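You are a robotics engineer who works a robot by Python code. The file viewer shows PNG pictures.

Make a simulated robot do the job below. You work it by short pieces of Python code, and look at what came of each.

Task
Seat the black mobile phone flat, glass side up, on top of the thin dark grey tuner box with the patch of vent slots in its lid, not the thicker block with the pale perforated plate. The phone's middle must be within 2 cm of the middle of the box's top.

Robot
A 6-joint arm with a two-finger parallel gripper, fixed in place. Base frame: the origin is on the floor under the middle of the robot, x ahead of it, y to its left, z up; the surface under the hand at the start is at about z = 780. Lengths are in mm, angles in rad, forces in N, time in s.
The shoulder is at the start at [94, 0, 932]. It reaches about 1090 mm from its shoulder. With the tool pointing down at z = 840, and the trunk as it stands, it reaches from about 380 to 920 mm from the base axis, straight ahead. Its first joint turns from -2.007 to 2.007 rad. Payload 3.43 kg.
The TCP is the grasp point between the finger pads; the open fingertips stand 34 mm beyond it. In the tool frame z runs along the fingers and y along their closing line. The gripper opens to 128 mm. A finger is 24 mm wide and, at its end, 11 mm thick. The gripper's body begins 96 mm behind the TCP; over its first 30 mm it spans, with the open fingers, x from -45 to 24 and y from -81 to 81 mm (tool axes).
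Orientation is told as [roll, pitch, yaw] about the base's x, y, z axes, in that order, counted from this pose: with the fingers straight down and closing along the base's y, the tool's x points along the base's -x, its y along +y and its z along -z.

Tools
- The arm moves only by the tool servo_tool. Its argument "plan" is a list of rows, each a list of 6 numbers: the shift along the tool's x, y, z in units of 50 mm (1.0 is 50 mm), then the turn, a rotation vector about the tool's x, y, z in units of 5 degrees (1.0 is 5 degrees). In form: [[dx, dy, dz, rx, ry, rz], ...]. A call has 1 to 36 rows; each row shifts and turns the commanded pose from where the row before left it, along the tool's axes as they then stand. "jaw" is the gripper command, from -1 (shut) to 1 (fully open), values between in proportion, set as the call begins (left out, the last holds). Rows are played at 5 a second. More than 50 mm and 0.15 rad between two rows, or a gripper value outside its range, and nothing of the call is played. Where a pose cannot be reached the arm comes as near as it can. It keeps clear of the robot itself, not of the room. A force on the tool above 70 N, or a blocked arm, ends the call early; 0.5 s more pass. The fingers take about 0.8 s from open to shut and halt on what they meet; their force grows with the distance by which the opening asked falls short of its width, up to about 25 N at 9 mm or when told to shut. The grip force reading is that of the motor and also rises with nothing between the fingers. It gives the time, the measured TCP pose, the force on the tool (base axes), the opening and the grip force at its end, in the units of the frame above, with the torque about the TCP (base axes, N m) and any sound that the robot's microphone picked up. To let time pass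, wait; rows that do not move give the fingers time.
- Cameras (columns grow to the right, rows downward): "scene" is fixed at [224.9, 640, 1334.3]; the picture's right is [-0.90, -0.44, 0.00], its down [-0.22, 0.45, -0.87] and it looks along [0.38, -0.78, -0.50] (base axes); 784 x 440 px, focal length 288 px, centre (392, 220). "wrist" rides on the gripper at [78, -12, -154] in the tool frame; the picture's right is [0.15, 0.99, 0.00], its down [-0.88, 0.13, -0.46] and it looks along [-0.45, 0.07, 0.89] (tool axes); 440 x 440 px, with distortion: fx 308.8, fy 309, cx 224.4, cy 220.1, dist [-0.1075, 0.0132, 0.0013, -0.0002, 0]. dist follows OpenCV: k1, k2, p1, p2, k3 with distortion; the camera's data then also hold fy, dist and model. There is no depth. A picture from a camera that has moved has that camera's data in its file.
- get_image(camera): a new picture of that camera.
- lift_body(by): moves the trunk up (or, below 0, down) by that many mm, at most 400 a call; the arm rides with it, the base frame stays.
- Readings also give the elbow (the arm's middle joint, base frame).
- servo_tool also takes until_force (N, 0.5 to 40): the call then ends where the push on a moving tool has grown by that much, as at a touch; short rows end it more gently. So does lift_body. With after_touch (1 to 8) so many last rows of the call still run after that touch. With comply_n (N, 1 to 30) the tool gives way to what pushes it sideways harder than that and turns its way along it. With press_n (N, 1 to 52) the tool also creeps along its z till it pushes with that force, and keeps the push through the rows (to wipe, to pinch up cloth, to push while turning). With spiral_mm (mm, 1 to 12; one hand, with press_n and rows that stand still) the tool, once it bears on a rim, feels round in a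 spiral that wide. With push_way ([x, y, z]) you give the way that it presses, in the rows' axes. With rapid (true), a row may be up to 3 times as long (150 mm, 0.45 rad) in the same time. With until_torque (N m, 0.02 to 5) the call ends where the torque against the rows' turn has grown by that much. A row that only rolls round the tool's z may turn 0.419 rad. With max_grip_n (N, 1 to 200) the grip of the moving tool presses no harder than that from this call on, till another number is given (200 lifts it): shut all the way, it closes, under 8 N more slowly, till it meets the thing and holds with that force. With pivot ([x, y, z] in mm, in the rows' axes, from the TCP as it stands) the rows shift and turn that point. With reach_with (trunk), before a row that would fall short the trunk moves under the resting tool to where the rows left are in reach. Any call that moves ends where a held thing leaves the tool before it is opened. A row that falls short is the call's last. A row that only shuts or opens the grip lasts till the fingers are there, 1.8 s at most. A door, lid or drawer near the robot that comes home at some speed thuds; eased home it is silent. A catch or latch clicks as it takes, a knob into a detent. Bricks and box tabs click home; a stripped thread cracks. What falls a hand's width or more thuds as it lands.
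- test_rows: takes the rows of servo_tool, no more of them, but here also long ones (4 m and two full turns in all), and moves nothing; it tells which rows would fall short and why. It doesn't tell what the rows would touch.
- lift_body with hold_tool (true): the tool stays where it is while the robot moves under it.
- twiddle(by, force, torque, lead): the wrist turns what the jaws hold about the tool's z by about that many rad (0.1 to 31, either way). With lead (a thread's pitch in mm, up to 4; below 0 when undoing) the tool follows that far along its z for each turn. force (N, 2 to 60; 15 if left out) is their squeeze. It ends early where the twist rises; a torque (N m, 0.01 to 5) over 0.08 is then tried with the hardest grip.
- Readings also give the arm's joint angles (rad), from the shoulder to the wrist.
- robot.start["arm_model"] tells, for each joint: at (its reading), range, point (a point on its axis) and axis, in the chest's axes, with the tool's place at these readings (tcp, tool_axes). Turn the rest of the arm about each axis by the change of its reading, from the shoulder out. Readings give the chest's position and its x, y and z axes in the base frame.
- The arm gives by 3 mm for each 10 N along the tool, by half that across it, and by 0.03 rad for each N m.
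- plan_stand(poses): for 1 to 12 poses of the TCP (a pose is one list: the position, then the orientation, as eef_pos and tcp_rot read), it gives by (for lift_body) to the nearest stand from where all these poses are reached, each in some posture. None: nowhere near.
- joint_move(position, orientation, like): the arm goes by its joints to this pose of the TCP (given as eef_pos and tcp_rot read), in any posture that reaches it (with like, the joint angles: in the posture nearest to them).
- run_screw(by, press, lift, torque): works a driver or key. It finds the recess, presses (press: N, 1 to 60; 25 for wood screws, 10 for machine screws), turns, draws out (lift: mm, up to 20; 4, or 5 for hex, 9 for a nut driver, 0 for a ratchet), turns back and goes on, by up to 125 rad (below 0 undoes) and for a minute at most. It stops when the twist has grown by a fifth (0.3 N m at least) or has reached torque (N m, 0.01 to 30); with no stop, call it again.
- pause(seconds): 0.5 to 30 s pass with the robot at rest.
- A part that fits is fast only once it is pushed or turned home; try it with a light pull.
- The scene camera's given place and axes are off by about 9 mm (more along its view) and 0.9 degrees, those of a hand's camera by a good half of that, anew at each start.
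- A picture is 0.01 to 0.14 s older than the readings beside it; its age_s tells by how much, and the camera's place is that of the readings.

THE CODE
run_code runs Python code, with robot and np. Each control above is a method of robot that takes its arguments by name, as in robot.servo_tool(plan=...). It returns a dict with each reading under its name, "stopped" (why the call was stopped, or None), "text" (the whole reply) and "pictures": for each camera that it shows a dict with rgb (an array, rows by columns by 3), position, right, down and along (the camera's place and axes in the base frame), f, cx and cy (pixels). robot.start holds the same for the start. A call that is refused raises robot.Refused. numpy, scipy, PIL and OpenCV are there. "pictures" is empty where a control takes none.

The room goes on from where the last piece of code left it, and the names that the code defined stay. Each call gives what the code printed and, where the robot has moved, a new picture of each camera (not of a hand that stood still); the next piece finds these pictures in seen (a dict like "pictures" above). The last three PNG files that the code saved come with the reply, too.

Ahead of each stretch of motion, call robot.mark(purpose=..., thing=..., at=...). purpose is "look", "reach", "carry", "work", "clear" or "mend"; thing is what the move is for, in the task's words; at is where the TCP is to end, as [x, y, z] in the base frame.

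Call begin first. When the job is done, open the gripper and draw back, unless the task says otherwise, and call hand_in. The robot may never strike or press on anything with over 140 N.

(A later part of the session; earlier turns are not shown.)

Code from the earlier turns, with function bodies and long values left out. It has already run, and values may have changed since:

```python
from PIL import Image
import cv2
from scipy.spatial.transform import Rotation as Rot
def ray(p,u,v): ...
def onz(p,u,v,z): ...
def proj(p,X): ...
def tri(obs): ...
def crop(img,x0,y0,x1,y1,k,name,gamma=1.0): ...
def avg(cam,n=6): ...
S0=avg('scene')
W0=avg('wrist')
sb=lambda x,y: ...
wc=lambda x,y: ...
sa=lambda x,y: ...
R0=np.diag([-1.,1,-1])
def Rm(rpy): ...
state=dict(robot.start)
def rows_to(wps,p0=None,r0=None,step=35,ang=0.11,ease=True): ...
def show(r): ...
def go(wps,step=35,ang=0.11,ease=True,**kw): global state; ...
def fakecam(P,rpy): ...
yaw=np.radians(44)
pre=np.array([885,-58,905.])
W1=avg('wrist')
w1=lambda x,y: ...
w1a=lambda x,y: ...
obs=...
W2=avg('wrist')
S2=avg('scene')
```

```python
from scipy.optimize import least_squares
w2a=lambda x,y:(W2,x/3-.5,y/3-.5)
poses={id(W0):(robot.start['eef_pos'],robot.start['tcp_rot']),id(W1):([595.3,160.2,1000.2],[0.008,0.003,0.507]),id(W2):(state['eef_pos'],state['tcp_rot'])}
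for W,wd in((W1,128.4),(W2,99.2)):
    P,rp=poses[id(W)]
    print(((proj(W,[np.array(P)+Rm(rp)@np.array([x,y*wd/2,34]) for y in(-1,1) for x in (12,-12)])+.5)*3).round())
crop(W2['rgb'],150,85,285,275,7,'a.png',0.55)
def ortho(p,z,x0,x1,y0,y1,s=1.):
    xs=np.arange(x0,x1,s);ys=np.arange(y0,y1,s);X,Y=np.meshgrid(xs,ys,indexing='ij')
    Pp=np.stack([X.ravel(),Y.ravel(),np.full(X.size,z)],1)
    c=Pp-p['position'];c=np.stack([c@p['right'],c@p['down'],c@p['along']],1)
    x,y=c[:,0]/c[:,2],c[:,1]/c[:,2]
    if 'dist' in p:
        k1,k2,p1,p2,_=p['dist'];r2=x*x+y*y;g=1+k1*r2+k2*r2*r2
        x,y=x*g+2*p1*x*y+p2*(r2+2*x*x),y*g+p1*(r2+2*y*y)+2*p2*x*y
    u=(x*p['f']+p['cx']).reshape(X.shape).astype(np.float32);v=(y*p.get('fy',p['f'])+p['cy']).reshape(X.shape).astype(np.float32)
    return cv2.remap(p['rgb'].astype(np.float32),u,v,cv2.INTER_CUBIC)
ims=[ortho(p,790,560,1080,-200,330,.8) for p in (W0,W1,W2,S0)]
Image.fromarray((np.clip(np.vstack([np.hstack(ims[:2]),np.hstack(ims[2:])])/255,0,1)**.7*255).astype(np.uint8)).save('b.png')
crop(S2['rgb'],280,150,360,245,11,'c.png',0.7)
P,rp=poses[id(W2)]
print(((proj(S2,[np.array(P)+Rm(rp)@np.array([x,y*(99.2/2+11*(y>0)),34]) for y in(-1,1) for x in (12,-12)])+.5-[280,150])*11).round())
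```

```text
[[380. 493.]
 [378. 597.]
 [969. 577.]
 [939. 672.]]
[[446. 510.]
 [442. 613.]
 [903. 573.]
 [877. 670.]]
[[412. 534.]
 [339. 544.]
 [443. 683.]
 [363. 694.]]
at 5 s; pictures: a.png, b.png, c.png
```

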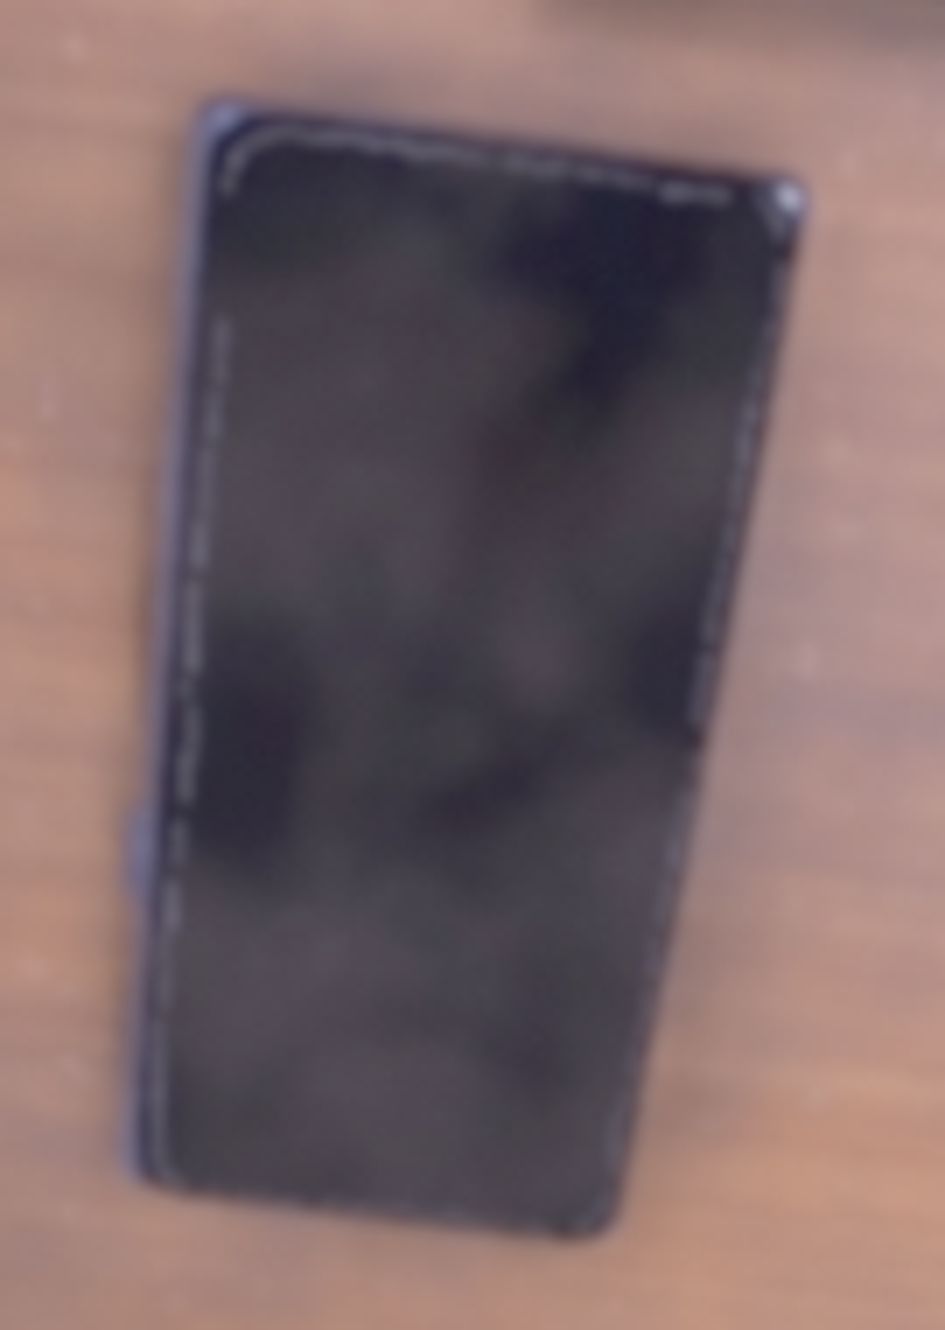

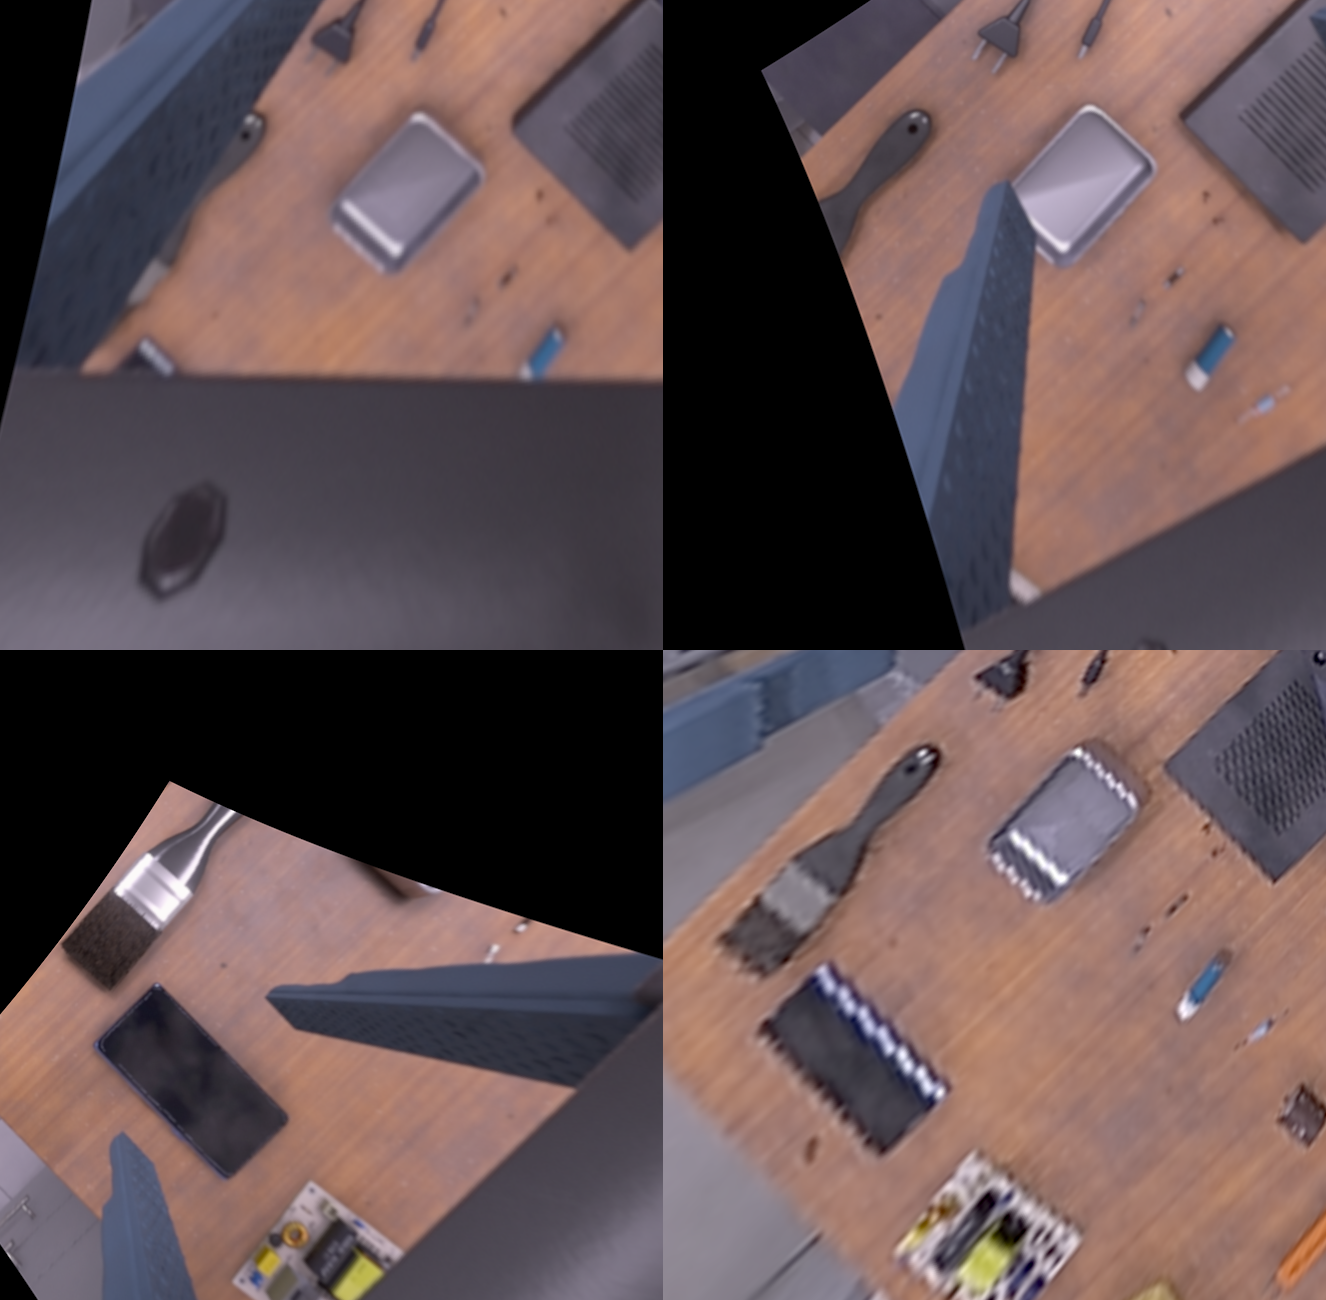

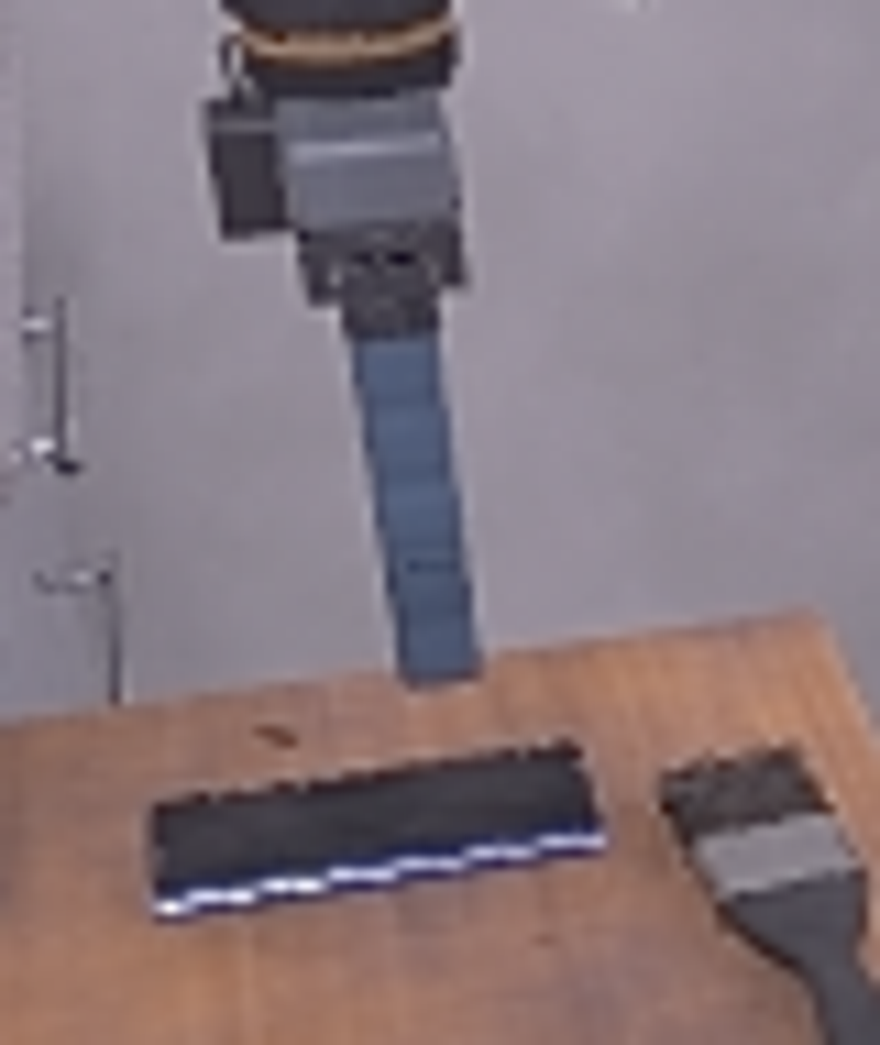

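```python
def fromortho(k,x,y):
    p=(W0,W1,W2,S0)[k]; x-=663*(k%2); y-=650*(k//2)
    return (p,*proj(p,[560+(y-.5)*.8,-200+(x-.5)*.8,790])[0])
obs['spot4']=[w1a(28,562),w2a(936,455),sa(592,364)]
obs['spot3'].append(w2a(1312,892))
obs['spot5']=[fromortho(0,473,310),w1a(430,797),w2a(1228,883),fromortho(3,1143,938)]
obs['spot6']=[w1a(404,855)]
del obs['spot6']
obs['hole']=[fromortho(0,245,134),w1a(227,305),sa(978,514)]
obs['jack']=[fromortho(0,415,58),w1a(598,393),sb(950,32)]
w2=lambda x,y:(W2,150+x/7-.5,85+y/7-.5)
obs['ph1']=[w2(128,1188),sa(165,215)]
obs['ph2']=[w2(203,100),sa(632,146)]
obs['ph3']=[w2(810,185),sa(662,250)]
obs['ph4']=[w2(615,1250),sa(168,326)]
ontable={'spot1':0,'spot4':0,'spot2':1.5,'spot3':1.5,'spot5':1.5}
names=list(obs)
def corr(p,x):
    q=dict(p);A=np.stack([p['right'],p['down'],p['along']],1)
    e=x[:6] if 'dist' in p else x[6:12]
    q['position']=p['position']+A@e[:3];B=A@Rot.from_rotvec(np.radians(e[3:])).as_matrix()
    q['right'],q['down'],q['along']=B.T;return q
fing=[(W1,128.4,[(347,502),(346,603),(987,597),(957,692)]),(W2,99.2,[(418,511),(416,612),(922,587),(892,685)])]
def res(x):
    out=[x[:3]/3,x[3:6]/.35,x[6:9]/[5,5,9],x[9:12]/.55]
    zt=x[12];pts=x[16:].reshape(-1,3)
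    for n,X in zip(names,pts):
        for p,u,v in obs[n]: out.append((proj(corr(p,x),X)[0]-[u,v])/(.4 if n.startswith(('spot','hole')) else .8))
        if n in ontable: out.append([(X[2]-zt-ontable[n])/.7])
        if n.startswith('ph'): out.append([(X[2]-zt-8)/1.5])
    for W,wd,px in fing:
        P,rp=poses[id(W)]
        pr=proj(corr(W,x),[np.array(P)+Rm(rp)@np.array([xx*(12+x[14]),y*(wd/2+x[13]),34+x[15]]) for y in(-1,1) for xx in (1,-1)])
        out.append((pr-(np.array(px)/3-.5)).ravel()/1.)
    P,rp=poses[id(W2)]
    pr=proj(corr(S2,x),[np.array(P)+Rm(rp)@np.array([xx,99.2/2+11,34+x[15]]) for xx in (12,-12)])
    out.append((pr-(np.array([(483,680),(403,690)])/11+[280,150]-.5)).ravel()/.7)
    out.append([x[13]/5,x[14]/1.5,x[15]/1])
    return np.concatenate(out)
x0=np.r_[np.zeros(12),788,0,0,0,np.concatenate([tri(obs[n])[0] for n in names])]
sol=least_squares(res,x0,loss='soft_l1');x=sol.x
np.set_printoptions(precision=2)
sd=np.sqrt(np.diag(np.linalg.inv(sol.jac.T@sol.jac)))
print(x[:16],sd[:16],sol.cost,len(sol.fun))
PT=dict(zip(names,x[16:].reshape(-1,3)))
for n in names: print(n,PT[n])
```

```text
[  0.59  -3.63  12.25  -0.17   0.19  -0.54   1.34  -0.55   1.04   0.08
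  -0.7   -0.16 784.45   1.5   -0.62  -0.42] [0.55 0.79 2.41 0.13 0.13 0.08 3.65 3.65 3.76 0.22 0.22 0.29 2.29 0.74
 0.41 1.11] 23.58808572509156 146
boxA [650.05 213.07 803.1 ]
boxB [739.77 302.62 804.16]
boxD [545.35 316.82 802.26]
spot1 [570.52 204.92 784.17]
spot2 [712.87 235.33 786.01]
spot3 [777.49 210.62 786.36]
footcorner [669.11 363.72 807.54]
vent1 [644.49 252.11 804.38]
vent2 [699.9  307.5  806.99]
footc2 [446.61 287.89 807.67]
foottop [652.38 367.   817.05]
spot4 [813.16 -21.27 783.67]
spot5 [803.51 183.62 786.59]
hole [659.32   8.43 796.64]
jack [605.97 135.73 786.39]
ph1 [977.77 -20.37 792.4 ]
ph2 [ 875.18 -122.92  792.23]
ph3 [826.66 -74.51 792.16]
ph4 [929.38  28.87 792.45]
at 5 s; pictures: none, as the robot has not moved
```

```python
yaw=np.radians(45.1)
robot.mark(purpose="reach",thing="black mobile phone",at=[902,-47,819])
r=go([([902,-47.3,845],[0,0,yaw])],step=25)
W3=avg('wrist');S3=avg('scene');poses[id(W3)]=(state['eef_pos'],state['tcp_rot'])
crop(W3['rgb'],0,0,440,440,3,'a.png',0.7)
crop(S3['rgb'],280,170,360,245,12,'c.png',0.7)
print(((proj(corr(W3,x),[PT[k] for k in('ph1','ph2','ph3','ph4','spot4')])+.5)*3).round())
```

```text
time_s: 6.5
eef_pos: [900.4, -45.1, 842.7]
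tcp_rot: [0.0, 0.004, 0.788]
contact_force: [0.0, 0.0, -0.2]
torque: [-0.01, 0.01, 0.01]
gripper_width: 99.2
grasp_force: 0.1
joint angles: [0.054, 1.063, 0.0, 0.62, -0.002, 1.459, -0.841]
elbow: [481.7, -22.0, 1099.6]
joints allow a turn about the tool's z of: [3.84, -2.094]
trunk travel left (down, up): [-447.0, 343.0]
chest position: [93.4, -0.2, 932.1]
chest axes: [[1.0, 0.0, -0.0001], [0.0, 1.0, -0.0001], [0.0001, 0.0001, 1.0]]
[[ 484.  807.]
 [ 541.  181.]
 [ 894.  243.]
 [ 751.  844.]
 [1061.  418.]]
at 6 s; pictures: scene, wrist, a.png, c.png
```

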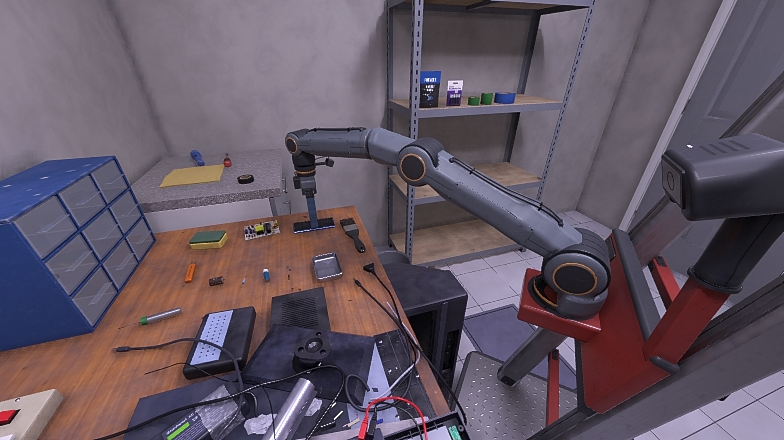

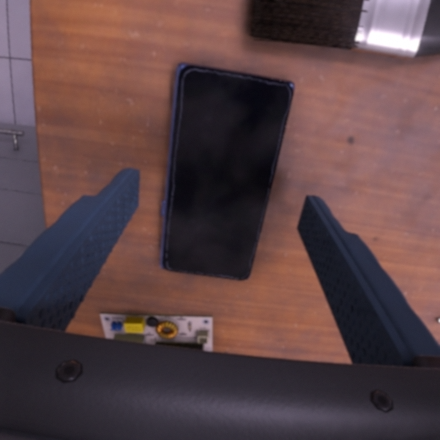

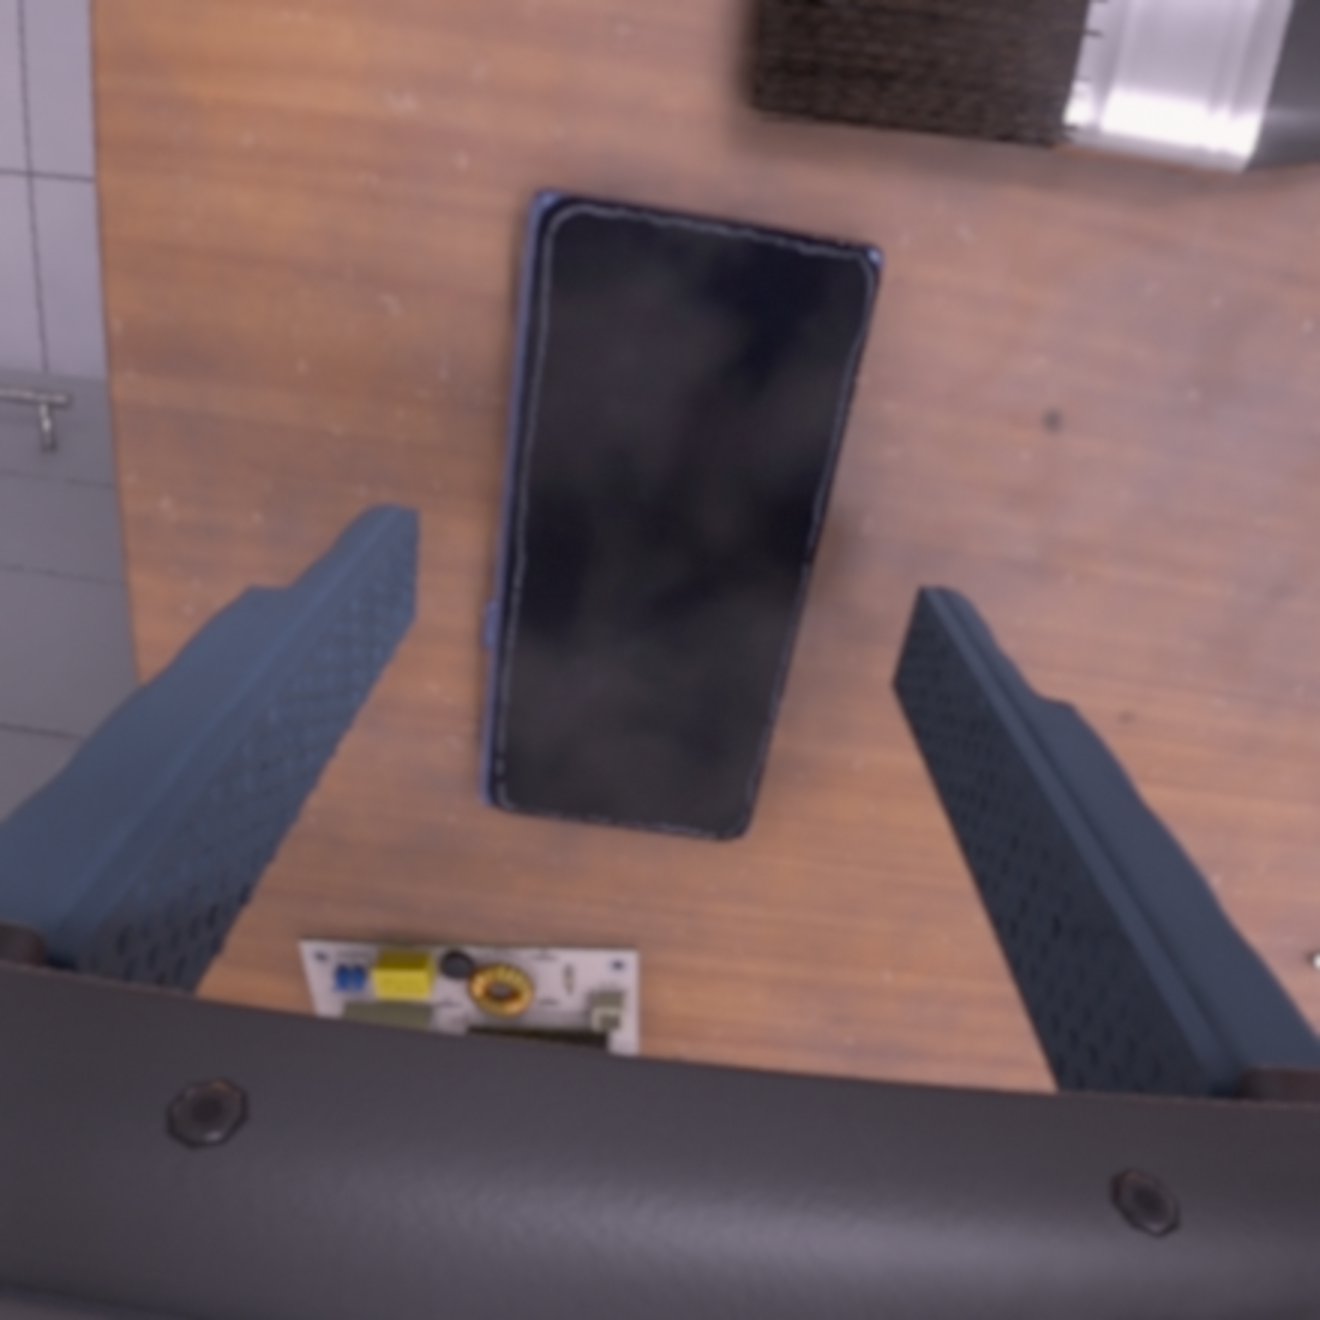

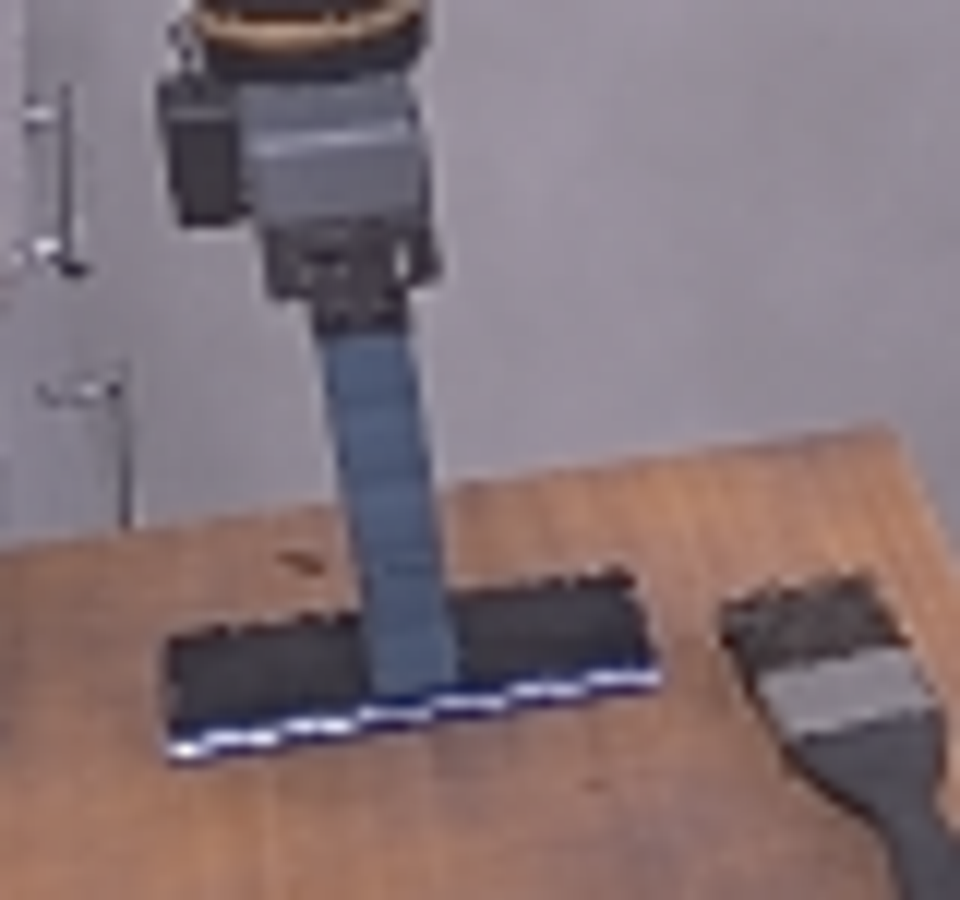

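```python
w3a=lambda x,y:(W3,x/3-.5,y/3-.5)
obs['spot4'].append(w3a(1051,421))
obs['ph1'].append(w3a(483,808));obs['ph2'].append(w3a(535,188));obs['ph3'].append(w3a(886,250));obs['ph4'].append(w3a(745,843))
obs['spot7']=[w2a(436,234),w3a(401,100)];ontable['spot7']=0
obs['spot8']=[w2a(430,380),w3a(390,303)];ontable['spot8']=0
obs['holeP1']=[w2a(375,890),w3a(321,957)];obs['holeP2']=[w2a(614,893),w3a(617,964)]
names=list(obs)
x0=np.r_[x[:16],np.concatenate([PT[n] if n in PT else tri(obs[n])[0] for n in names])]
sol=least_squares(res,x0,loss='soft_l1');x=sol.x
sd=np.sqrt(np.diag(np.linalg.inv(sol.jac.T@sol.jac)))
print(x[:16],sd[:16],sol.cost,len(sol.fun))
PT=dict(zip(names,x[16:].reshape(-1,3)))
for n in names: print(n,PT[n])
ph=np.array([PT['ph%d'%i] for i in (1,2,3,4)]);print(ph.mean(0))
d=ph[0]-ph[1]+ph[3]-ph[2];print(np.degrees(np.arctan2(d[1],d[0])),np.linalg.norm(d)/2,np.linalg.norm(ph[0]-ph[3]),np.linalg.norm(ph[1]-ph[2]))
bc=(PT['boxB']+PT['boxD'])/2;e=(PT['footcorner']-PT['footc2'])[:2];e/=np.linalg.norm(e);nn=np.array([-e[1],e[0]])
print('box mid',bc,'foot yaw',np.degrees(np.arctan2(e[1],e[0])),'dist',(PT['footcorner']-bc)[:2]@nn,'along',(PT['footcorner']-bc)[:2]@e)
# commanded pose so far
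def play(p,R,rows):
    for r_ in rows:
        p=p+R@np.array(r_[:3])*50;R=R@Rot.from_rotvec(np.array(r_[3:])*np.radians(5)).as_matrix()
    return p,R
cp,cR=np.array(robot.start['eef_pos'],float),Rm(robot.start['tcp_rot'])
for W,t in((W0,([595,160,1000],[0,0,np.radians(29)])),(W1,([880,-58,900],[0,0,np.radians(44)])),(W2,([902,-47.3,845],[0,0,yaw]))):
    cp,cR=play(cp,cR,rows_to([t],*poses[id(W)]));print(cp,Rot.from_matrix(cR@R0).as_euler('xyz').round(4).tolist())
```

```text
[  1.21  -3.9   10.47  -0.25   0.03  -0.6    2.07  -1.46   1.46   0.12
  -0.74  -0.2  785.52   2.08  -0.52  -0.29] [0.55 0.78 2.8  0.13 0.12 0.09 3.78 3.79 3.98 0.23 0.23 0.3  2.66 0.87
 0.42 1.05] 40.74555753279072 174
boxA [649.92 212.36 804.61]
boxB [739.73 301.96 805.62]
boxD [545.2  316.13 803.42]
spot1 [570.42 204.18 785.36]
spot2 [713.08 234.63 787.19]
spot3 [777.5  209.76 787.72]
footcorner [668.94 363.   808.93]
vent1 [644.25 251.31 806.1 ]
vent2 [699.69 306.71 808.68]
footc2 [446.45 287.1  808.89]
foottop [652.21 366.32 818.41]
spot4 [814.17 -22.28 784.64]
spot5 [803.55 182.64 788.1 ]
hole [659.16   7.6  798.52]
jack [605.82 134.95 788.03]
ph1 [978.06 -20.77 793.55]
ph2 [ 875.97 -123.37  793.02]
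ph3 [827.54 -74.86 792.68]
ph4 [929.9   27.96 793.34]
spot7 [ 887.62 -152.35  785.36]
spot8 [ 915.03 -125.08  785.44]
holeP1 [1053.72   -7.79  792.28]
holeP2 [987.47  47.01 787.51]
[902.87 -47.76 793.15]
45.13538482163772 144.91275942748976 68.50690518847588 68.55022462948706
box mid [642.46 309.04 804.52] foot yaw 18.835539467145466 dist 42.51703815374025 along 42.475137386086026
[ 595.  160. 1000.] [0.0, 0.0, 0.5061]
[880.16 -58.99 902.86] [-0.0085, -0.0008, 0.7671]
[902.8  -46.07 843.82] [-0.0015, -0.0018, 0.7873]
at 6 s; pictures: none, as the robot has not moved
```

```python
robot.mark(purpose="reach",thing="black mobile phone",at=[902.5,-47.5,820])
a=rows_to([([902.3,-47.3,826],[0,0,yaw])],step=4.5,ease=False)
b=[[0,0,1.4/50,0,0,0]]*10+[[0,0,-2/50,0,0,0]]
state=robot.servo_tool(plan=a+b,jaw=0.3,until_force=3,after_touch=1);print(state['text'])
W4=avg('wrist');S4=avg('scene');poses[id(W4)]=(state['eef_pos'],state['tcp_rot'])
crop(W4['rgb'],0,0,440,440,3,'a.png',0.7)
crop(S4['rgb'],280,170,360,245,12,'c.png',0.7)
```

```text
time_s: 9.9
eef_pos: [903.4, -45.9, 813.9]
tcp_rot: [-0.003, -0.007, 0.788]
contact_force: [0.4, 0.6, -0.1]
torque: [0.03, 0.05, 0.02]
gripper_width: 83.2
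grasp_force: 0.1
joint angles: [0.059, 1.079, 0.0, 0.656, 0.002, 1.401, -0.846]
elbow: [482.0, -22.6, 1091.5]
joints allow a turn about the tool's z of: [3.84, -2.094]
trunk travel left (down, up): [-447.0, 343.0]
chest position: [93.4, -0.2, 932.0]
chest axes: [[1.0, 0.0, -0.0001], [0.0, 1.0, -0.0001], [0.0001, 0.0001, 1.0]]
at 10 s; pictures: scene, wrist, a.png, c.png
```

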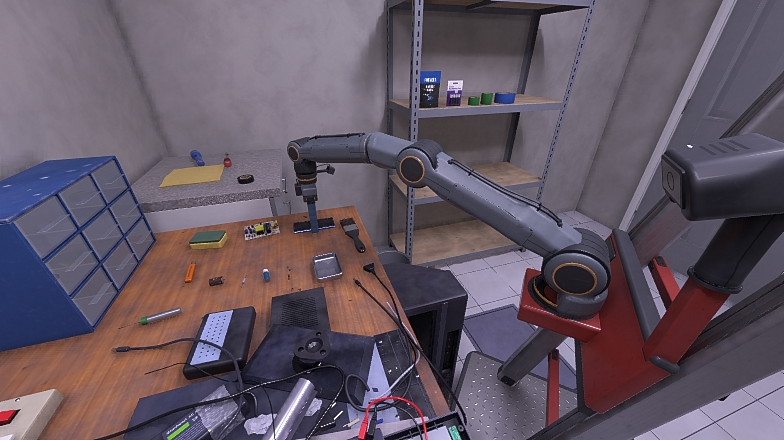

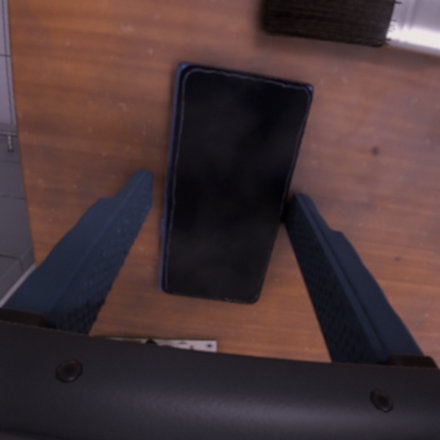

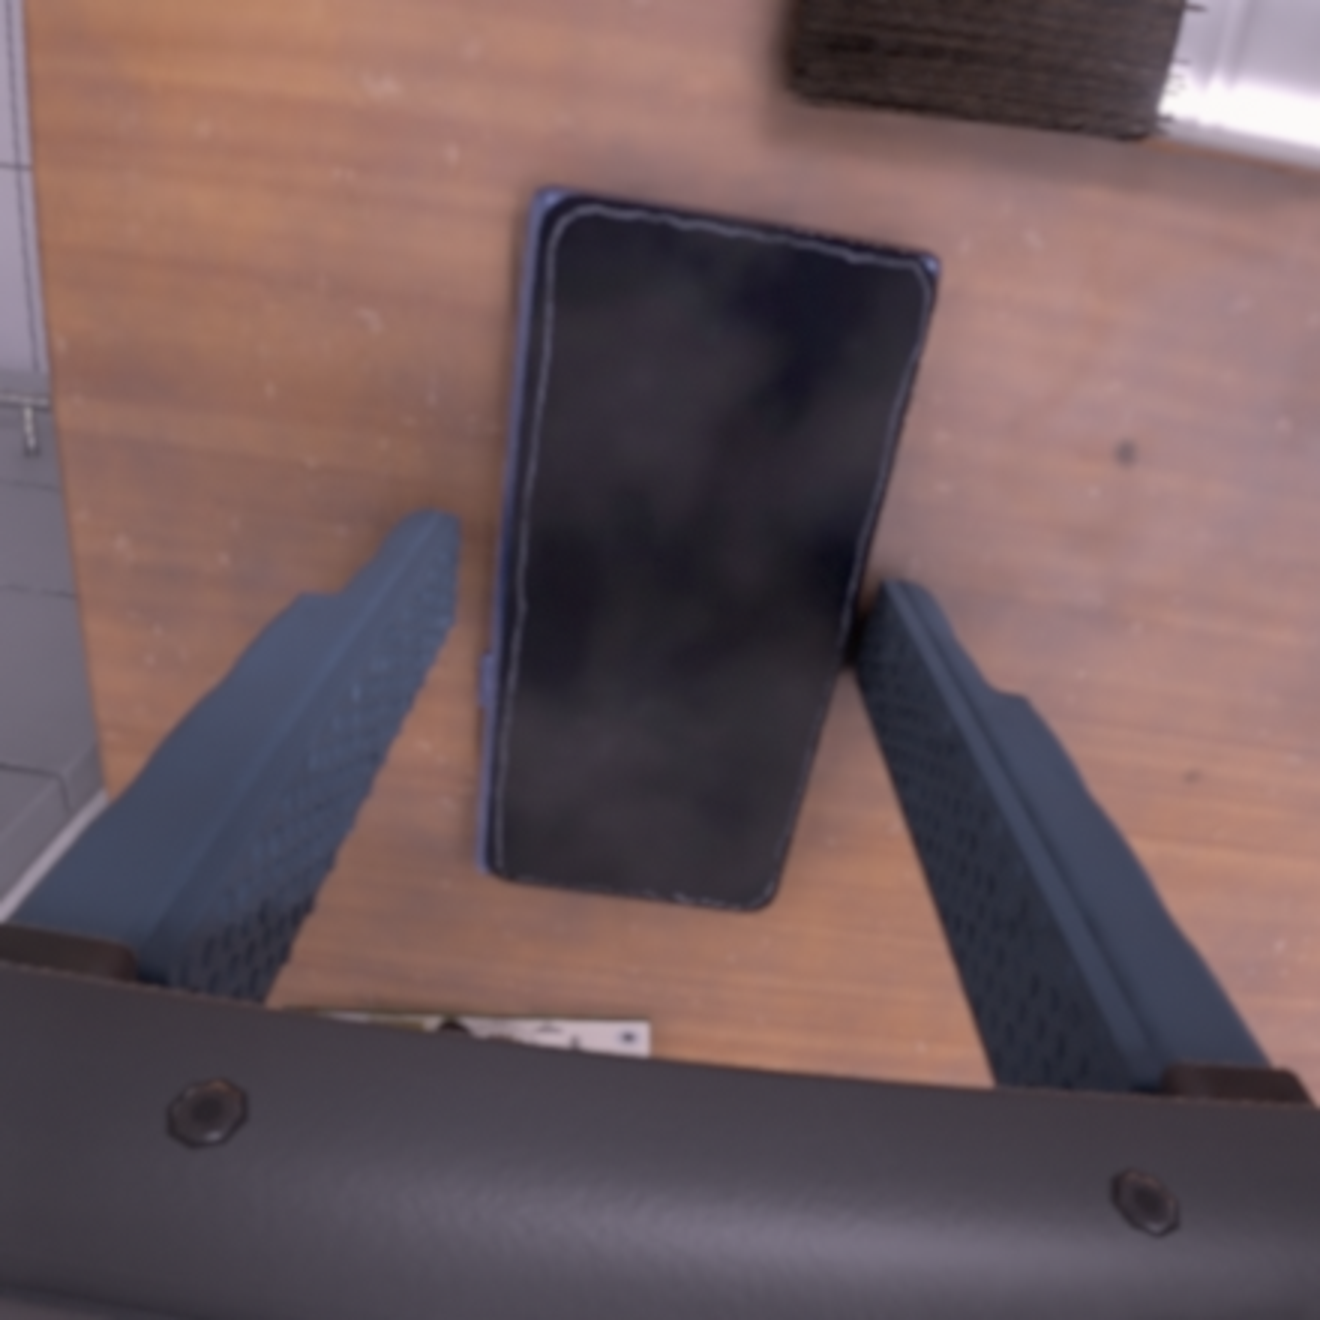

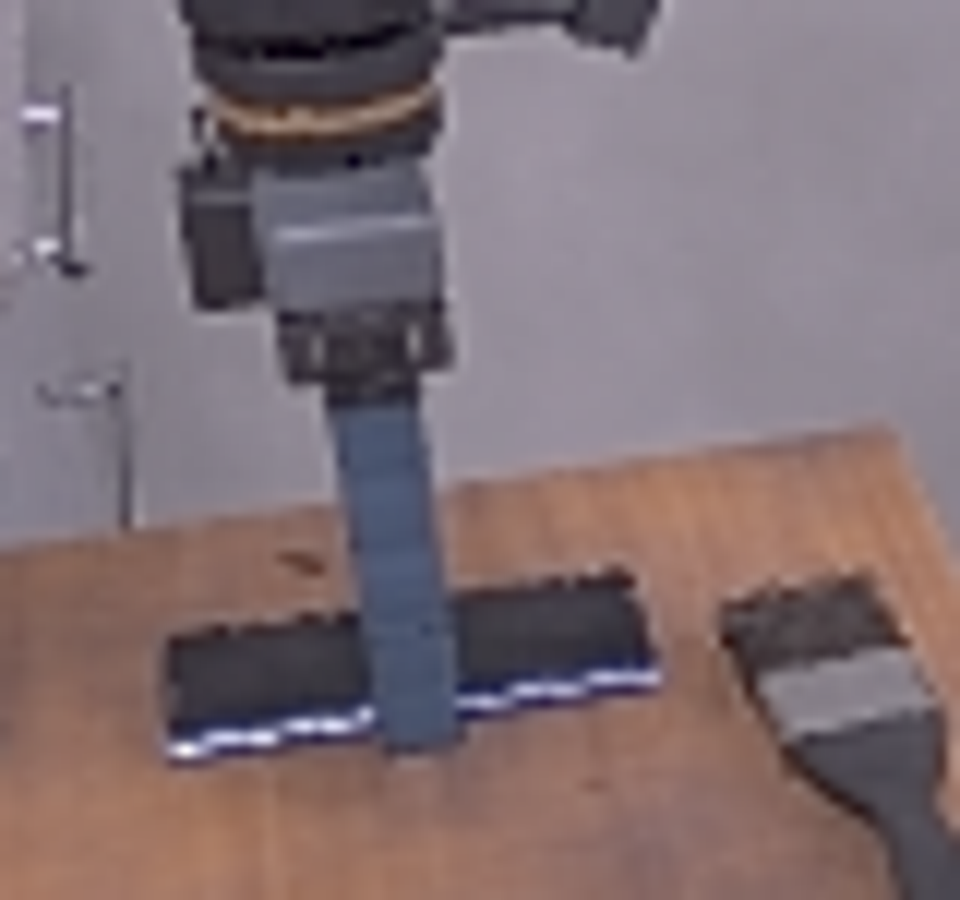

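```python
print(state['stopped'])
w4a=lambda x,y:(W4,x/3-.5,y/3-.5)
obs['spot4'].append(w4a(1126,453));obs['spot7'].append(w4a(380,85));obs['spot8'].append(w4a(371,319));obs['holeP2'].append(w4a(628,1037))
obs['ph1'].append(w4a(480,877));obs['ph2'].append(w4a(536,185));obs['ph3'].append(w4a(945,256));obs['ph4'].append(w4a(772,915))
obs['spot9']=[w3a(1126,717),w4a(1192,777)];ontable['spot9']=0
names=list(obs)
fing.append((W4,83.2,[(460,516),(455,616),(884,580),(856,675)]))
def res(x,sl=1.):
    out=[x[:3]/3,x[3:6]/.35,x[6:9]/[5,5,9],x[9:12]/.55]
    zt=x[12];pts=x[16:].reshape(-1,3)
    for n,X in zip(names,pts):
        for p,u,v in obs[n]: out.append((proj(corr(p,x),X)[0]-[u,v])/(.4 if n.startswith(('spot','hole')) else .8))
        if n in ontable: out.append([(X[2]-zt-ontable[n])/.7])
        if n.startswith('ph'): out.append([(X[2]-zt-8)/2.5])
    for W,wd,px in fing:
        P,rp=poses[id(W)]
        pr=proj(corr(W,x),[np.array(P)+Rm(rp)@np.array([xx*(12+x[14]),y*(wd/2+x[13]),34+x[15]]) for y in(-1,1) for xx in (1,-1)])
        out.append((pr-(np.array(px)/3-.5)).ravel()/1.)
    for W,wd,px in [(W2,99.2,np.array([(483,680),(403,690)])/11+[280,150]),(W3,99.2,np.array([(458,686),(374,698)])/12+[280,170]),(W4,83.2,np.array([(465,748),(382,758)])/12+[280,170])]:
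        P,rp=poses[id(W)]
        pr=proj(corr(S2,x),[np.array(P)+Rm(rp)@np.array([xx,wd/2+11,34+x[15]]) for xx in (12,-12)])
        out.append((pr-(px-.5)).ravel()/.5)
    out.append([x[13]/5,x[14]/1.5,x[15]/sl])
    return np.concatenate(out)
for sl in (1,10):
    x0=np.r_[x[:16],np.concatenate([PT[n] if n in PT else tri(obs[n])[0] for n in names])]
    sol=least_squares(res,x0,loss='soft_l1',args=(sl,));x=sol.x
    sd=np.sqrt(np.diag(np.linalg.inv(sol.jac.T@sol.jac)))
    print(x[:16],sd[:16],sol.cost,len(sol.fun))
    PT=dict(zip(names,x[16:].reshape(-1,3)))
    print('tip above bench',813.9-34-x[15]-x[12],[PT['ph%d'%i] for i in (1,2,3,4)])
for n in ('spot4','spot7','spot8','spot9','ph1','ph2','ph3','ph4'):
    print(n,[ (proj(corr(p,x),PT[n])[0]-[u,v]).round(1).tolist() for p,u,v in obs[n]])
# scale of bench marks per view
for W in (W2,W3,W4):
    g=lambda n,z:[onz(corr(W,x),u,v,z) for p,u,v in obs[n] if p is W][0]
    print([(z,round(np.linalg.norm(g('spot4',z)-g('spot7',z)),1),round(np.linalg.norm(g('spot4',z)-g('spot8',z)),1),round(np.linalg.norm(g('holeP2',z+2)-g('spot7',z)),1)) for z in (770,780,790)])
```

```text
None
[  0.66  -3.82  14.4   -0.16   0.27  -0.55   0.23  -1.33   1.71  -0.12
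  -0.66  -0.21 782.26   0.92  -0.82  -0.27] [0.47 0.68 1.65 0.11 0.09 0.08 3.48 3.72 3.58 0.21 0.21 0.28 1.63 0.53
 0.29 1.04] 63.171466108060486 211
tip above bench -2.091487015924031 [array([978.21, -19.27, 790.15]), array([ 876.23, -121.95,  788.55]), array([827.27, -73.18, 788.65]), array([929.97,  29.68, 790.01])]
[  0.69  -0.6    8.43  -0.15   0.27  -0.56   0.22  -4.75  -0.39   0.01
  -0.68  -0.15 789.08   0.81  -0.84  -7.37] [0.47 2.27 4.42 0.1  0.09 0.08 3.46 5.18 3.99 0.25 0.21 0.28 4.98 0.53
 0.29 4.97] 62.197206127374756 211
tip above bench -1.8078101205126131 [array([978.16, -19.24, 797.08]), array([ 876.25, -121.84,  795.56]), array([827.34, -73.12, 795.58]), array([929.95,  29.66, 796.93])]
spot4 [[-0.2, 0.1], [-0.3, 0.8], [-0.1, -0.0], [2.7, -0.2], [-0.1, -0.1]]
spot7 [[-0.1, 0.8], [1.1, -0.9], [-0.4, 0.1]]
spot8 [[0.0, 0.8], [1.0, -0.8], [-0.6, 0.1]]
spot9 [[0.9, 0.3], [-0.6, -0.3]]
ph1 [[-0.1, 0.2], [-0.3, -0.3], [0.4, -0.1], [-0.2, -0.1]]
ph2 [[-0.5, 0.6], [-0.2, -0.2], [1.4, -1.1], [-0.3, 0.3]]
ph3 [[-0.4, 0.7], [-0.1, -0.2], [2.1, -1.2], [-0.5, 0.3]]
ph4 [[-0.5, -0.1], [-0.2, -0.2], [1.3, 0.3], [-0.3, -0.2]]
[(770, np.float64(160.7), np.float64(155.1), np.float64(239.5)), (780, np.float64(155.0), np.float64(149.5), np.float64(230.8)), (790, np.float64(149.2), np.float64(144.0), np.float64(222.2))]
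[(770, np.float64(162.7), np.float64(156.8), np.float64(243.6)), (780, np.float64(155.2), np.float64(149.6), np.float64(232.3)), (790, np.float64(147.8), np.float64(142.4), np.float64(221.1))]
[(770, np.float64(166.0), np.float64(159.8), np.float64(248.3)), (780, np.float64(157.3), np.float64(151.5), np.float64(235.2)), (790, np.float64(148.6), np.float64(143.1), np.float64(222.1))]
at 10 s; pictures: none, as the robot has not moved
```

```python
robot.mark(purpose="reach",thing="black mobile phone",at=[903,-46,812.5])
state=robot.servo_tool(plan=[[0,0,1.5/50,0,0,0]]+[[0]*6]*4,jaw=-1);print(state['text'])
G=dict(state)
W5=avg('wrist');poses[id(W5)]=(state['eef_pos'],state['tcp_rot'])
crop(W5['rgb'],0,0,440,440,3,'a.png',0.7)
print({k:PT[k] for k in('boxA','boxB','boxD','footcorner','footc2','foottop')})
```

```text
time_s: 11.1
eef_pos: [904.1, -47.5, 814.9]
tcp_rot: [-0.002, -0.006, 0.785]
contact_force: [-1.0, -0.2, 3.4]
mean force: [-0.37, 0.41, 2.32]
torque: [0.13, -0.08, -0.02]
gripper_width: 71.6
grasp_force: 24.9
joint angles: [0.059, 1.077, 0.0, 0.661, 0.002, 1.398, -0.845]
elbow: [483.9, -22.1, 1093.3]
joints allow a turn about the tool's z of: [3.84, -2.094]
trunk travel left (down, up): [-447.0, 343.0]
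chest position: [93.3, -0.2, 932.1]
chest axes: [[1.0, 0.0, 0.0001], [0.0, 1.0, -0.0001], [-0.0001, 0.0001, 1.0]]
{'boxA': array([650.35, 214.  , 808.01]), 'boxB': array([739.82, 303.48, 809.2 ]), 'boxD': array([545.6 , 317.45, 807.66]), 'footcorner': array([669.22, 364.47, 812.7 ]), 'footc2': array([447.  , 288.63, 812.83]), 'foottop': array([652.47, 367.66, 822.34])}
at 11 s; pictures: scene, wrist, a.png
```

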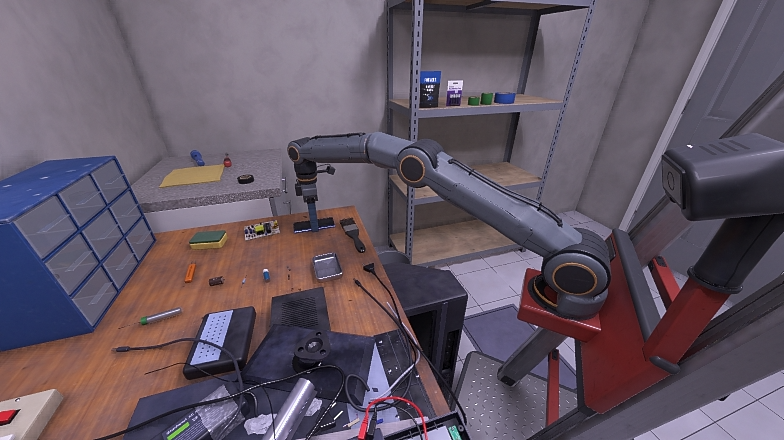

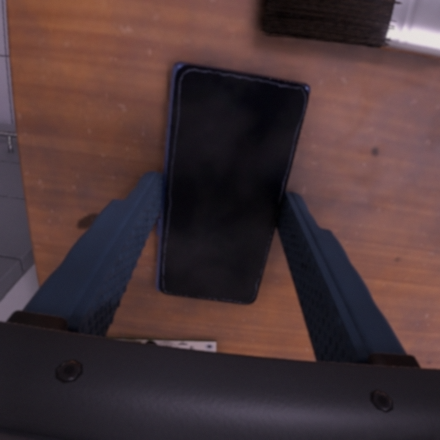

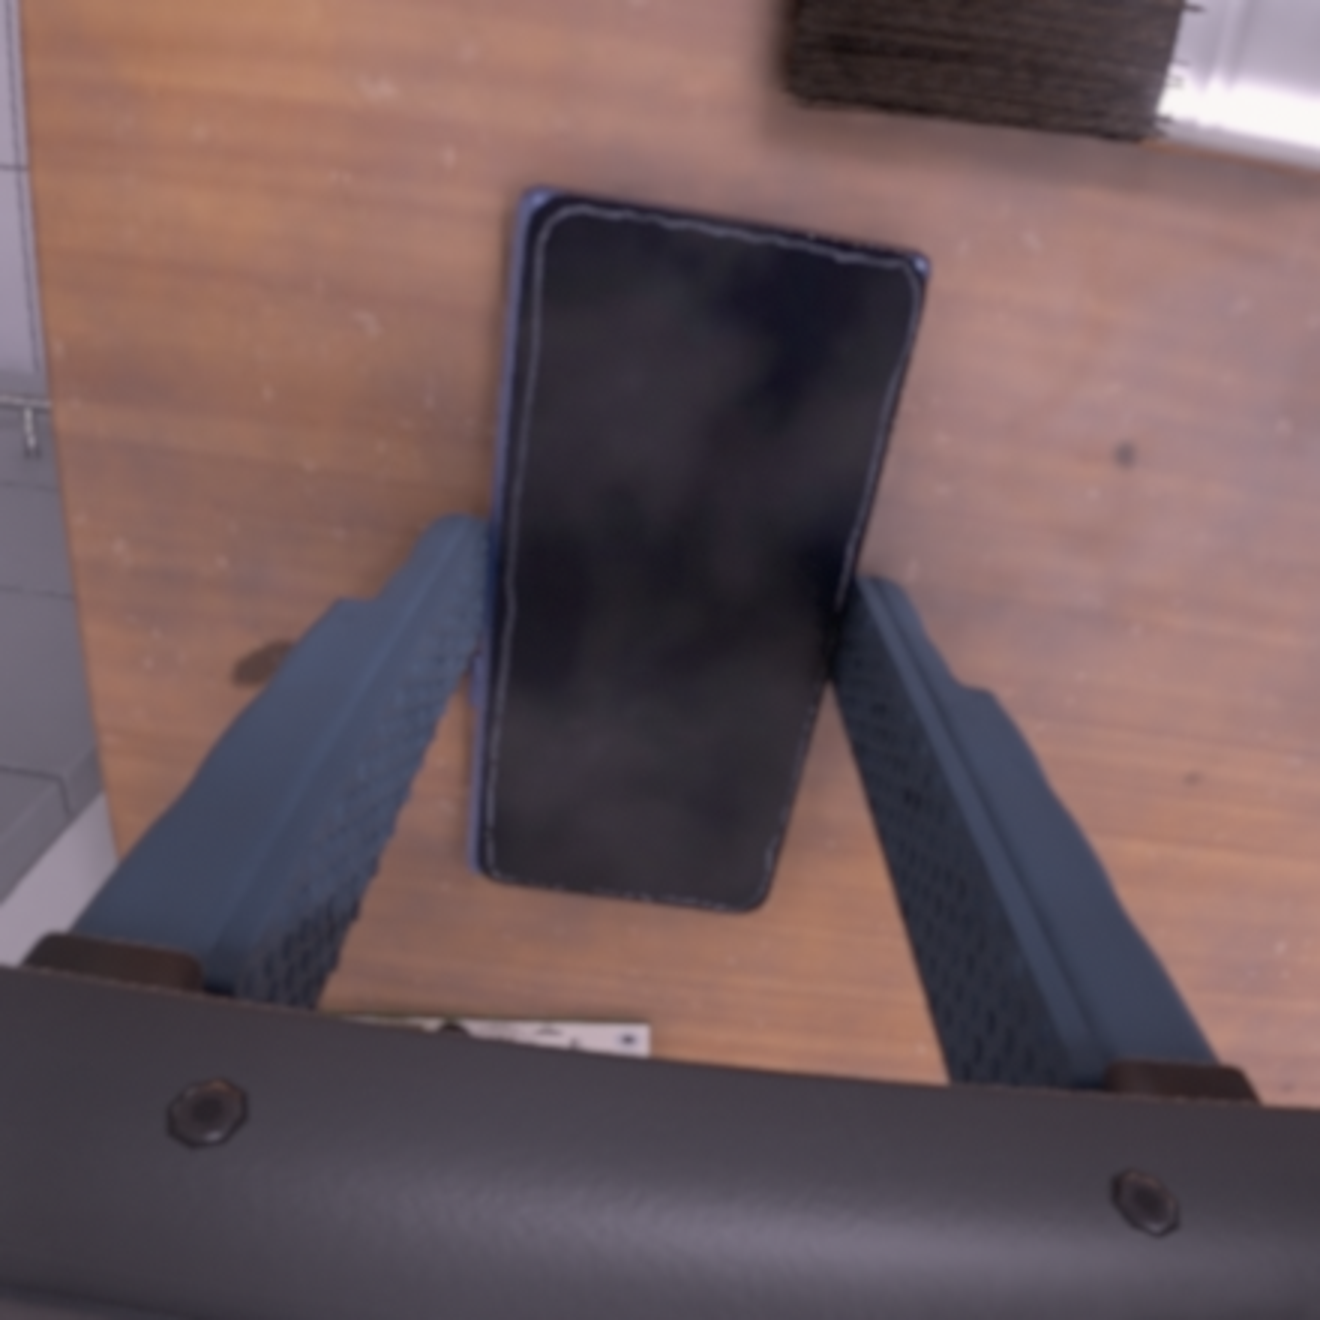

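```python
print('block',onz(corr(W1,x),*w1(480,1035)[1:],x[12]),onz(corr(W1,x),*w1(1180,985)[1:],x[12]))
bc=(PT['boxB']+PT['boxD'])/2
tgt=bc[:2]-10.5*nn;py=np.radians(18.8);print(bc,tgt)
Pa=np.array(state['eef_pos']);Pb=np.r_[tgt,862]
ctrl=np.array([Pa,Pa+[0,0,60],Pa+[-30,40,100],Pb+[35,-50,50],Pb+[0,0,30],Pb])
from scipy.special import comb
t=np.linspace(0,1,400);C=sum(comb(5,i)*(t**i*(1-t)**(5-i))[:,None]*ctrl[i] for i in range(6))
L=np.r_[0,np.cumsum(np.linalg.norm(np.diff(C,axis=0),axis=1))]
u=np.linspace(0,1,22)[1:];s=3*u**2-2*u**3
wps=[([np.interp(k*L[-1],L,C[:,j]) for j in range(3)],[0,0,yaw+(py-yaw)*np.clip((k-.08)/.84,0,1)]) for k in s]
robot.mark(purpose="carry",thing="black mobile phone",at=[float(tgt[0]),float(tgt[1]),834])
r=go(wps,step=48,ease=False)
W6=avg('wrist');S6=avg('scene');poses[id(W6)]=(state['eef_pos'],state['tcp_rot'])
crop(W6['rgb'],0,0,440,440,3,'a.png',0.6)
crop(S6['rgb'],235,255,385,385,8,'b.png',0.6)
print(((proj(corr(W6,x),[PT[k] for k in('boxA','boxB','boxD','footcorner','spot1','spot2')])+.5)*3).round())
```

```text
block [752.05 355.24 789.08] [662.09 454.72 789.08]
[642.71 310.46 808.43] [646.1  300.53]
time_s: 13.2
eef_pos: [838.9, 38.8, 888.1]
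tcp_rot: [0.003, 0.002, 0.67]
contact_force: [0.1, -0.5, 0.8]
torque: [-0.02, 0.01, 0.0]
gripper_width: 17.7
grasp_force: 0.1
joint angles: [-0.051, 0.794, 0.0, 1.011, 0.002, 1.339, -0.621]
elbow: [422.9, 15.3, 1196.8]
joints allow a turn about the tool's z of: [3.491, -2.269]
trunk travel left (down, up): [-447.0, 343.0]
chest position: [93.4, -0.2, 932.0]
chest axes: [[1.0, -0.0001, -0.0001], [0.0001, 1.0, -0.0001], [0.0001, 0.0001, 1.0]]
stopped in row 8: the held thing left the tool; the commanded pose is now the measured one
[[1561.  542.]
 [1400.  889.]
 [1915.  572.]
 [1628.  878.]
 [1723.  335.]
 [1369.  692.]]
at 13 s; pictures: scene, wrist, a.png, b.png
```

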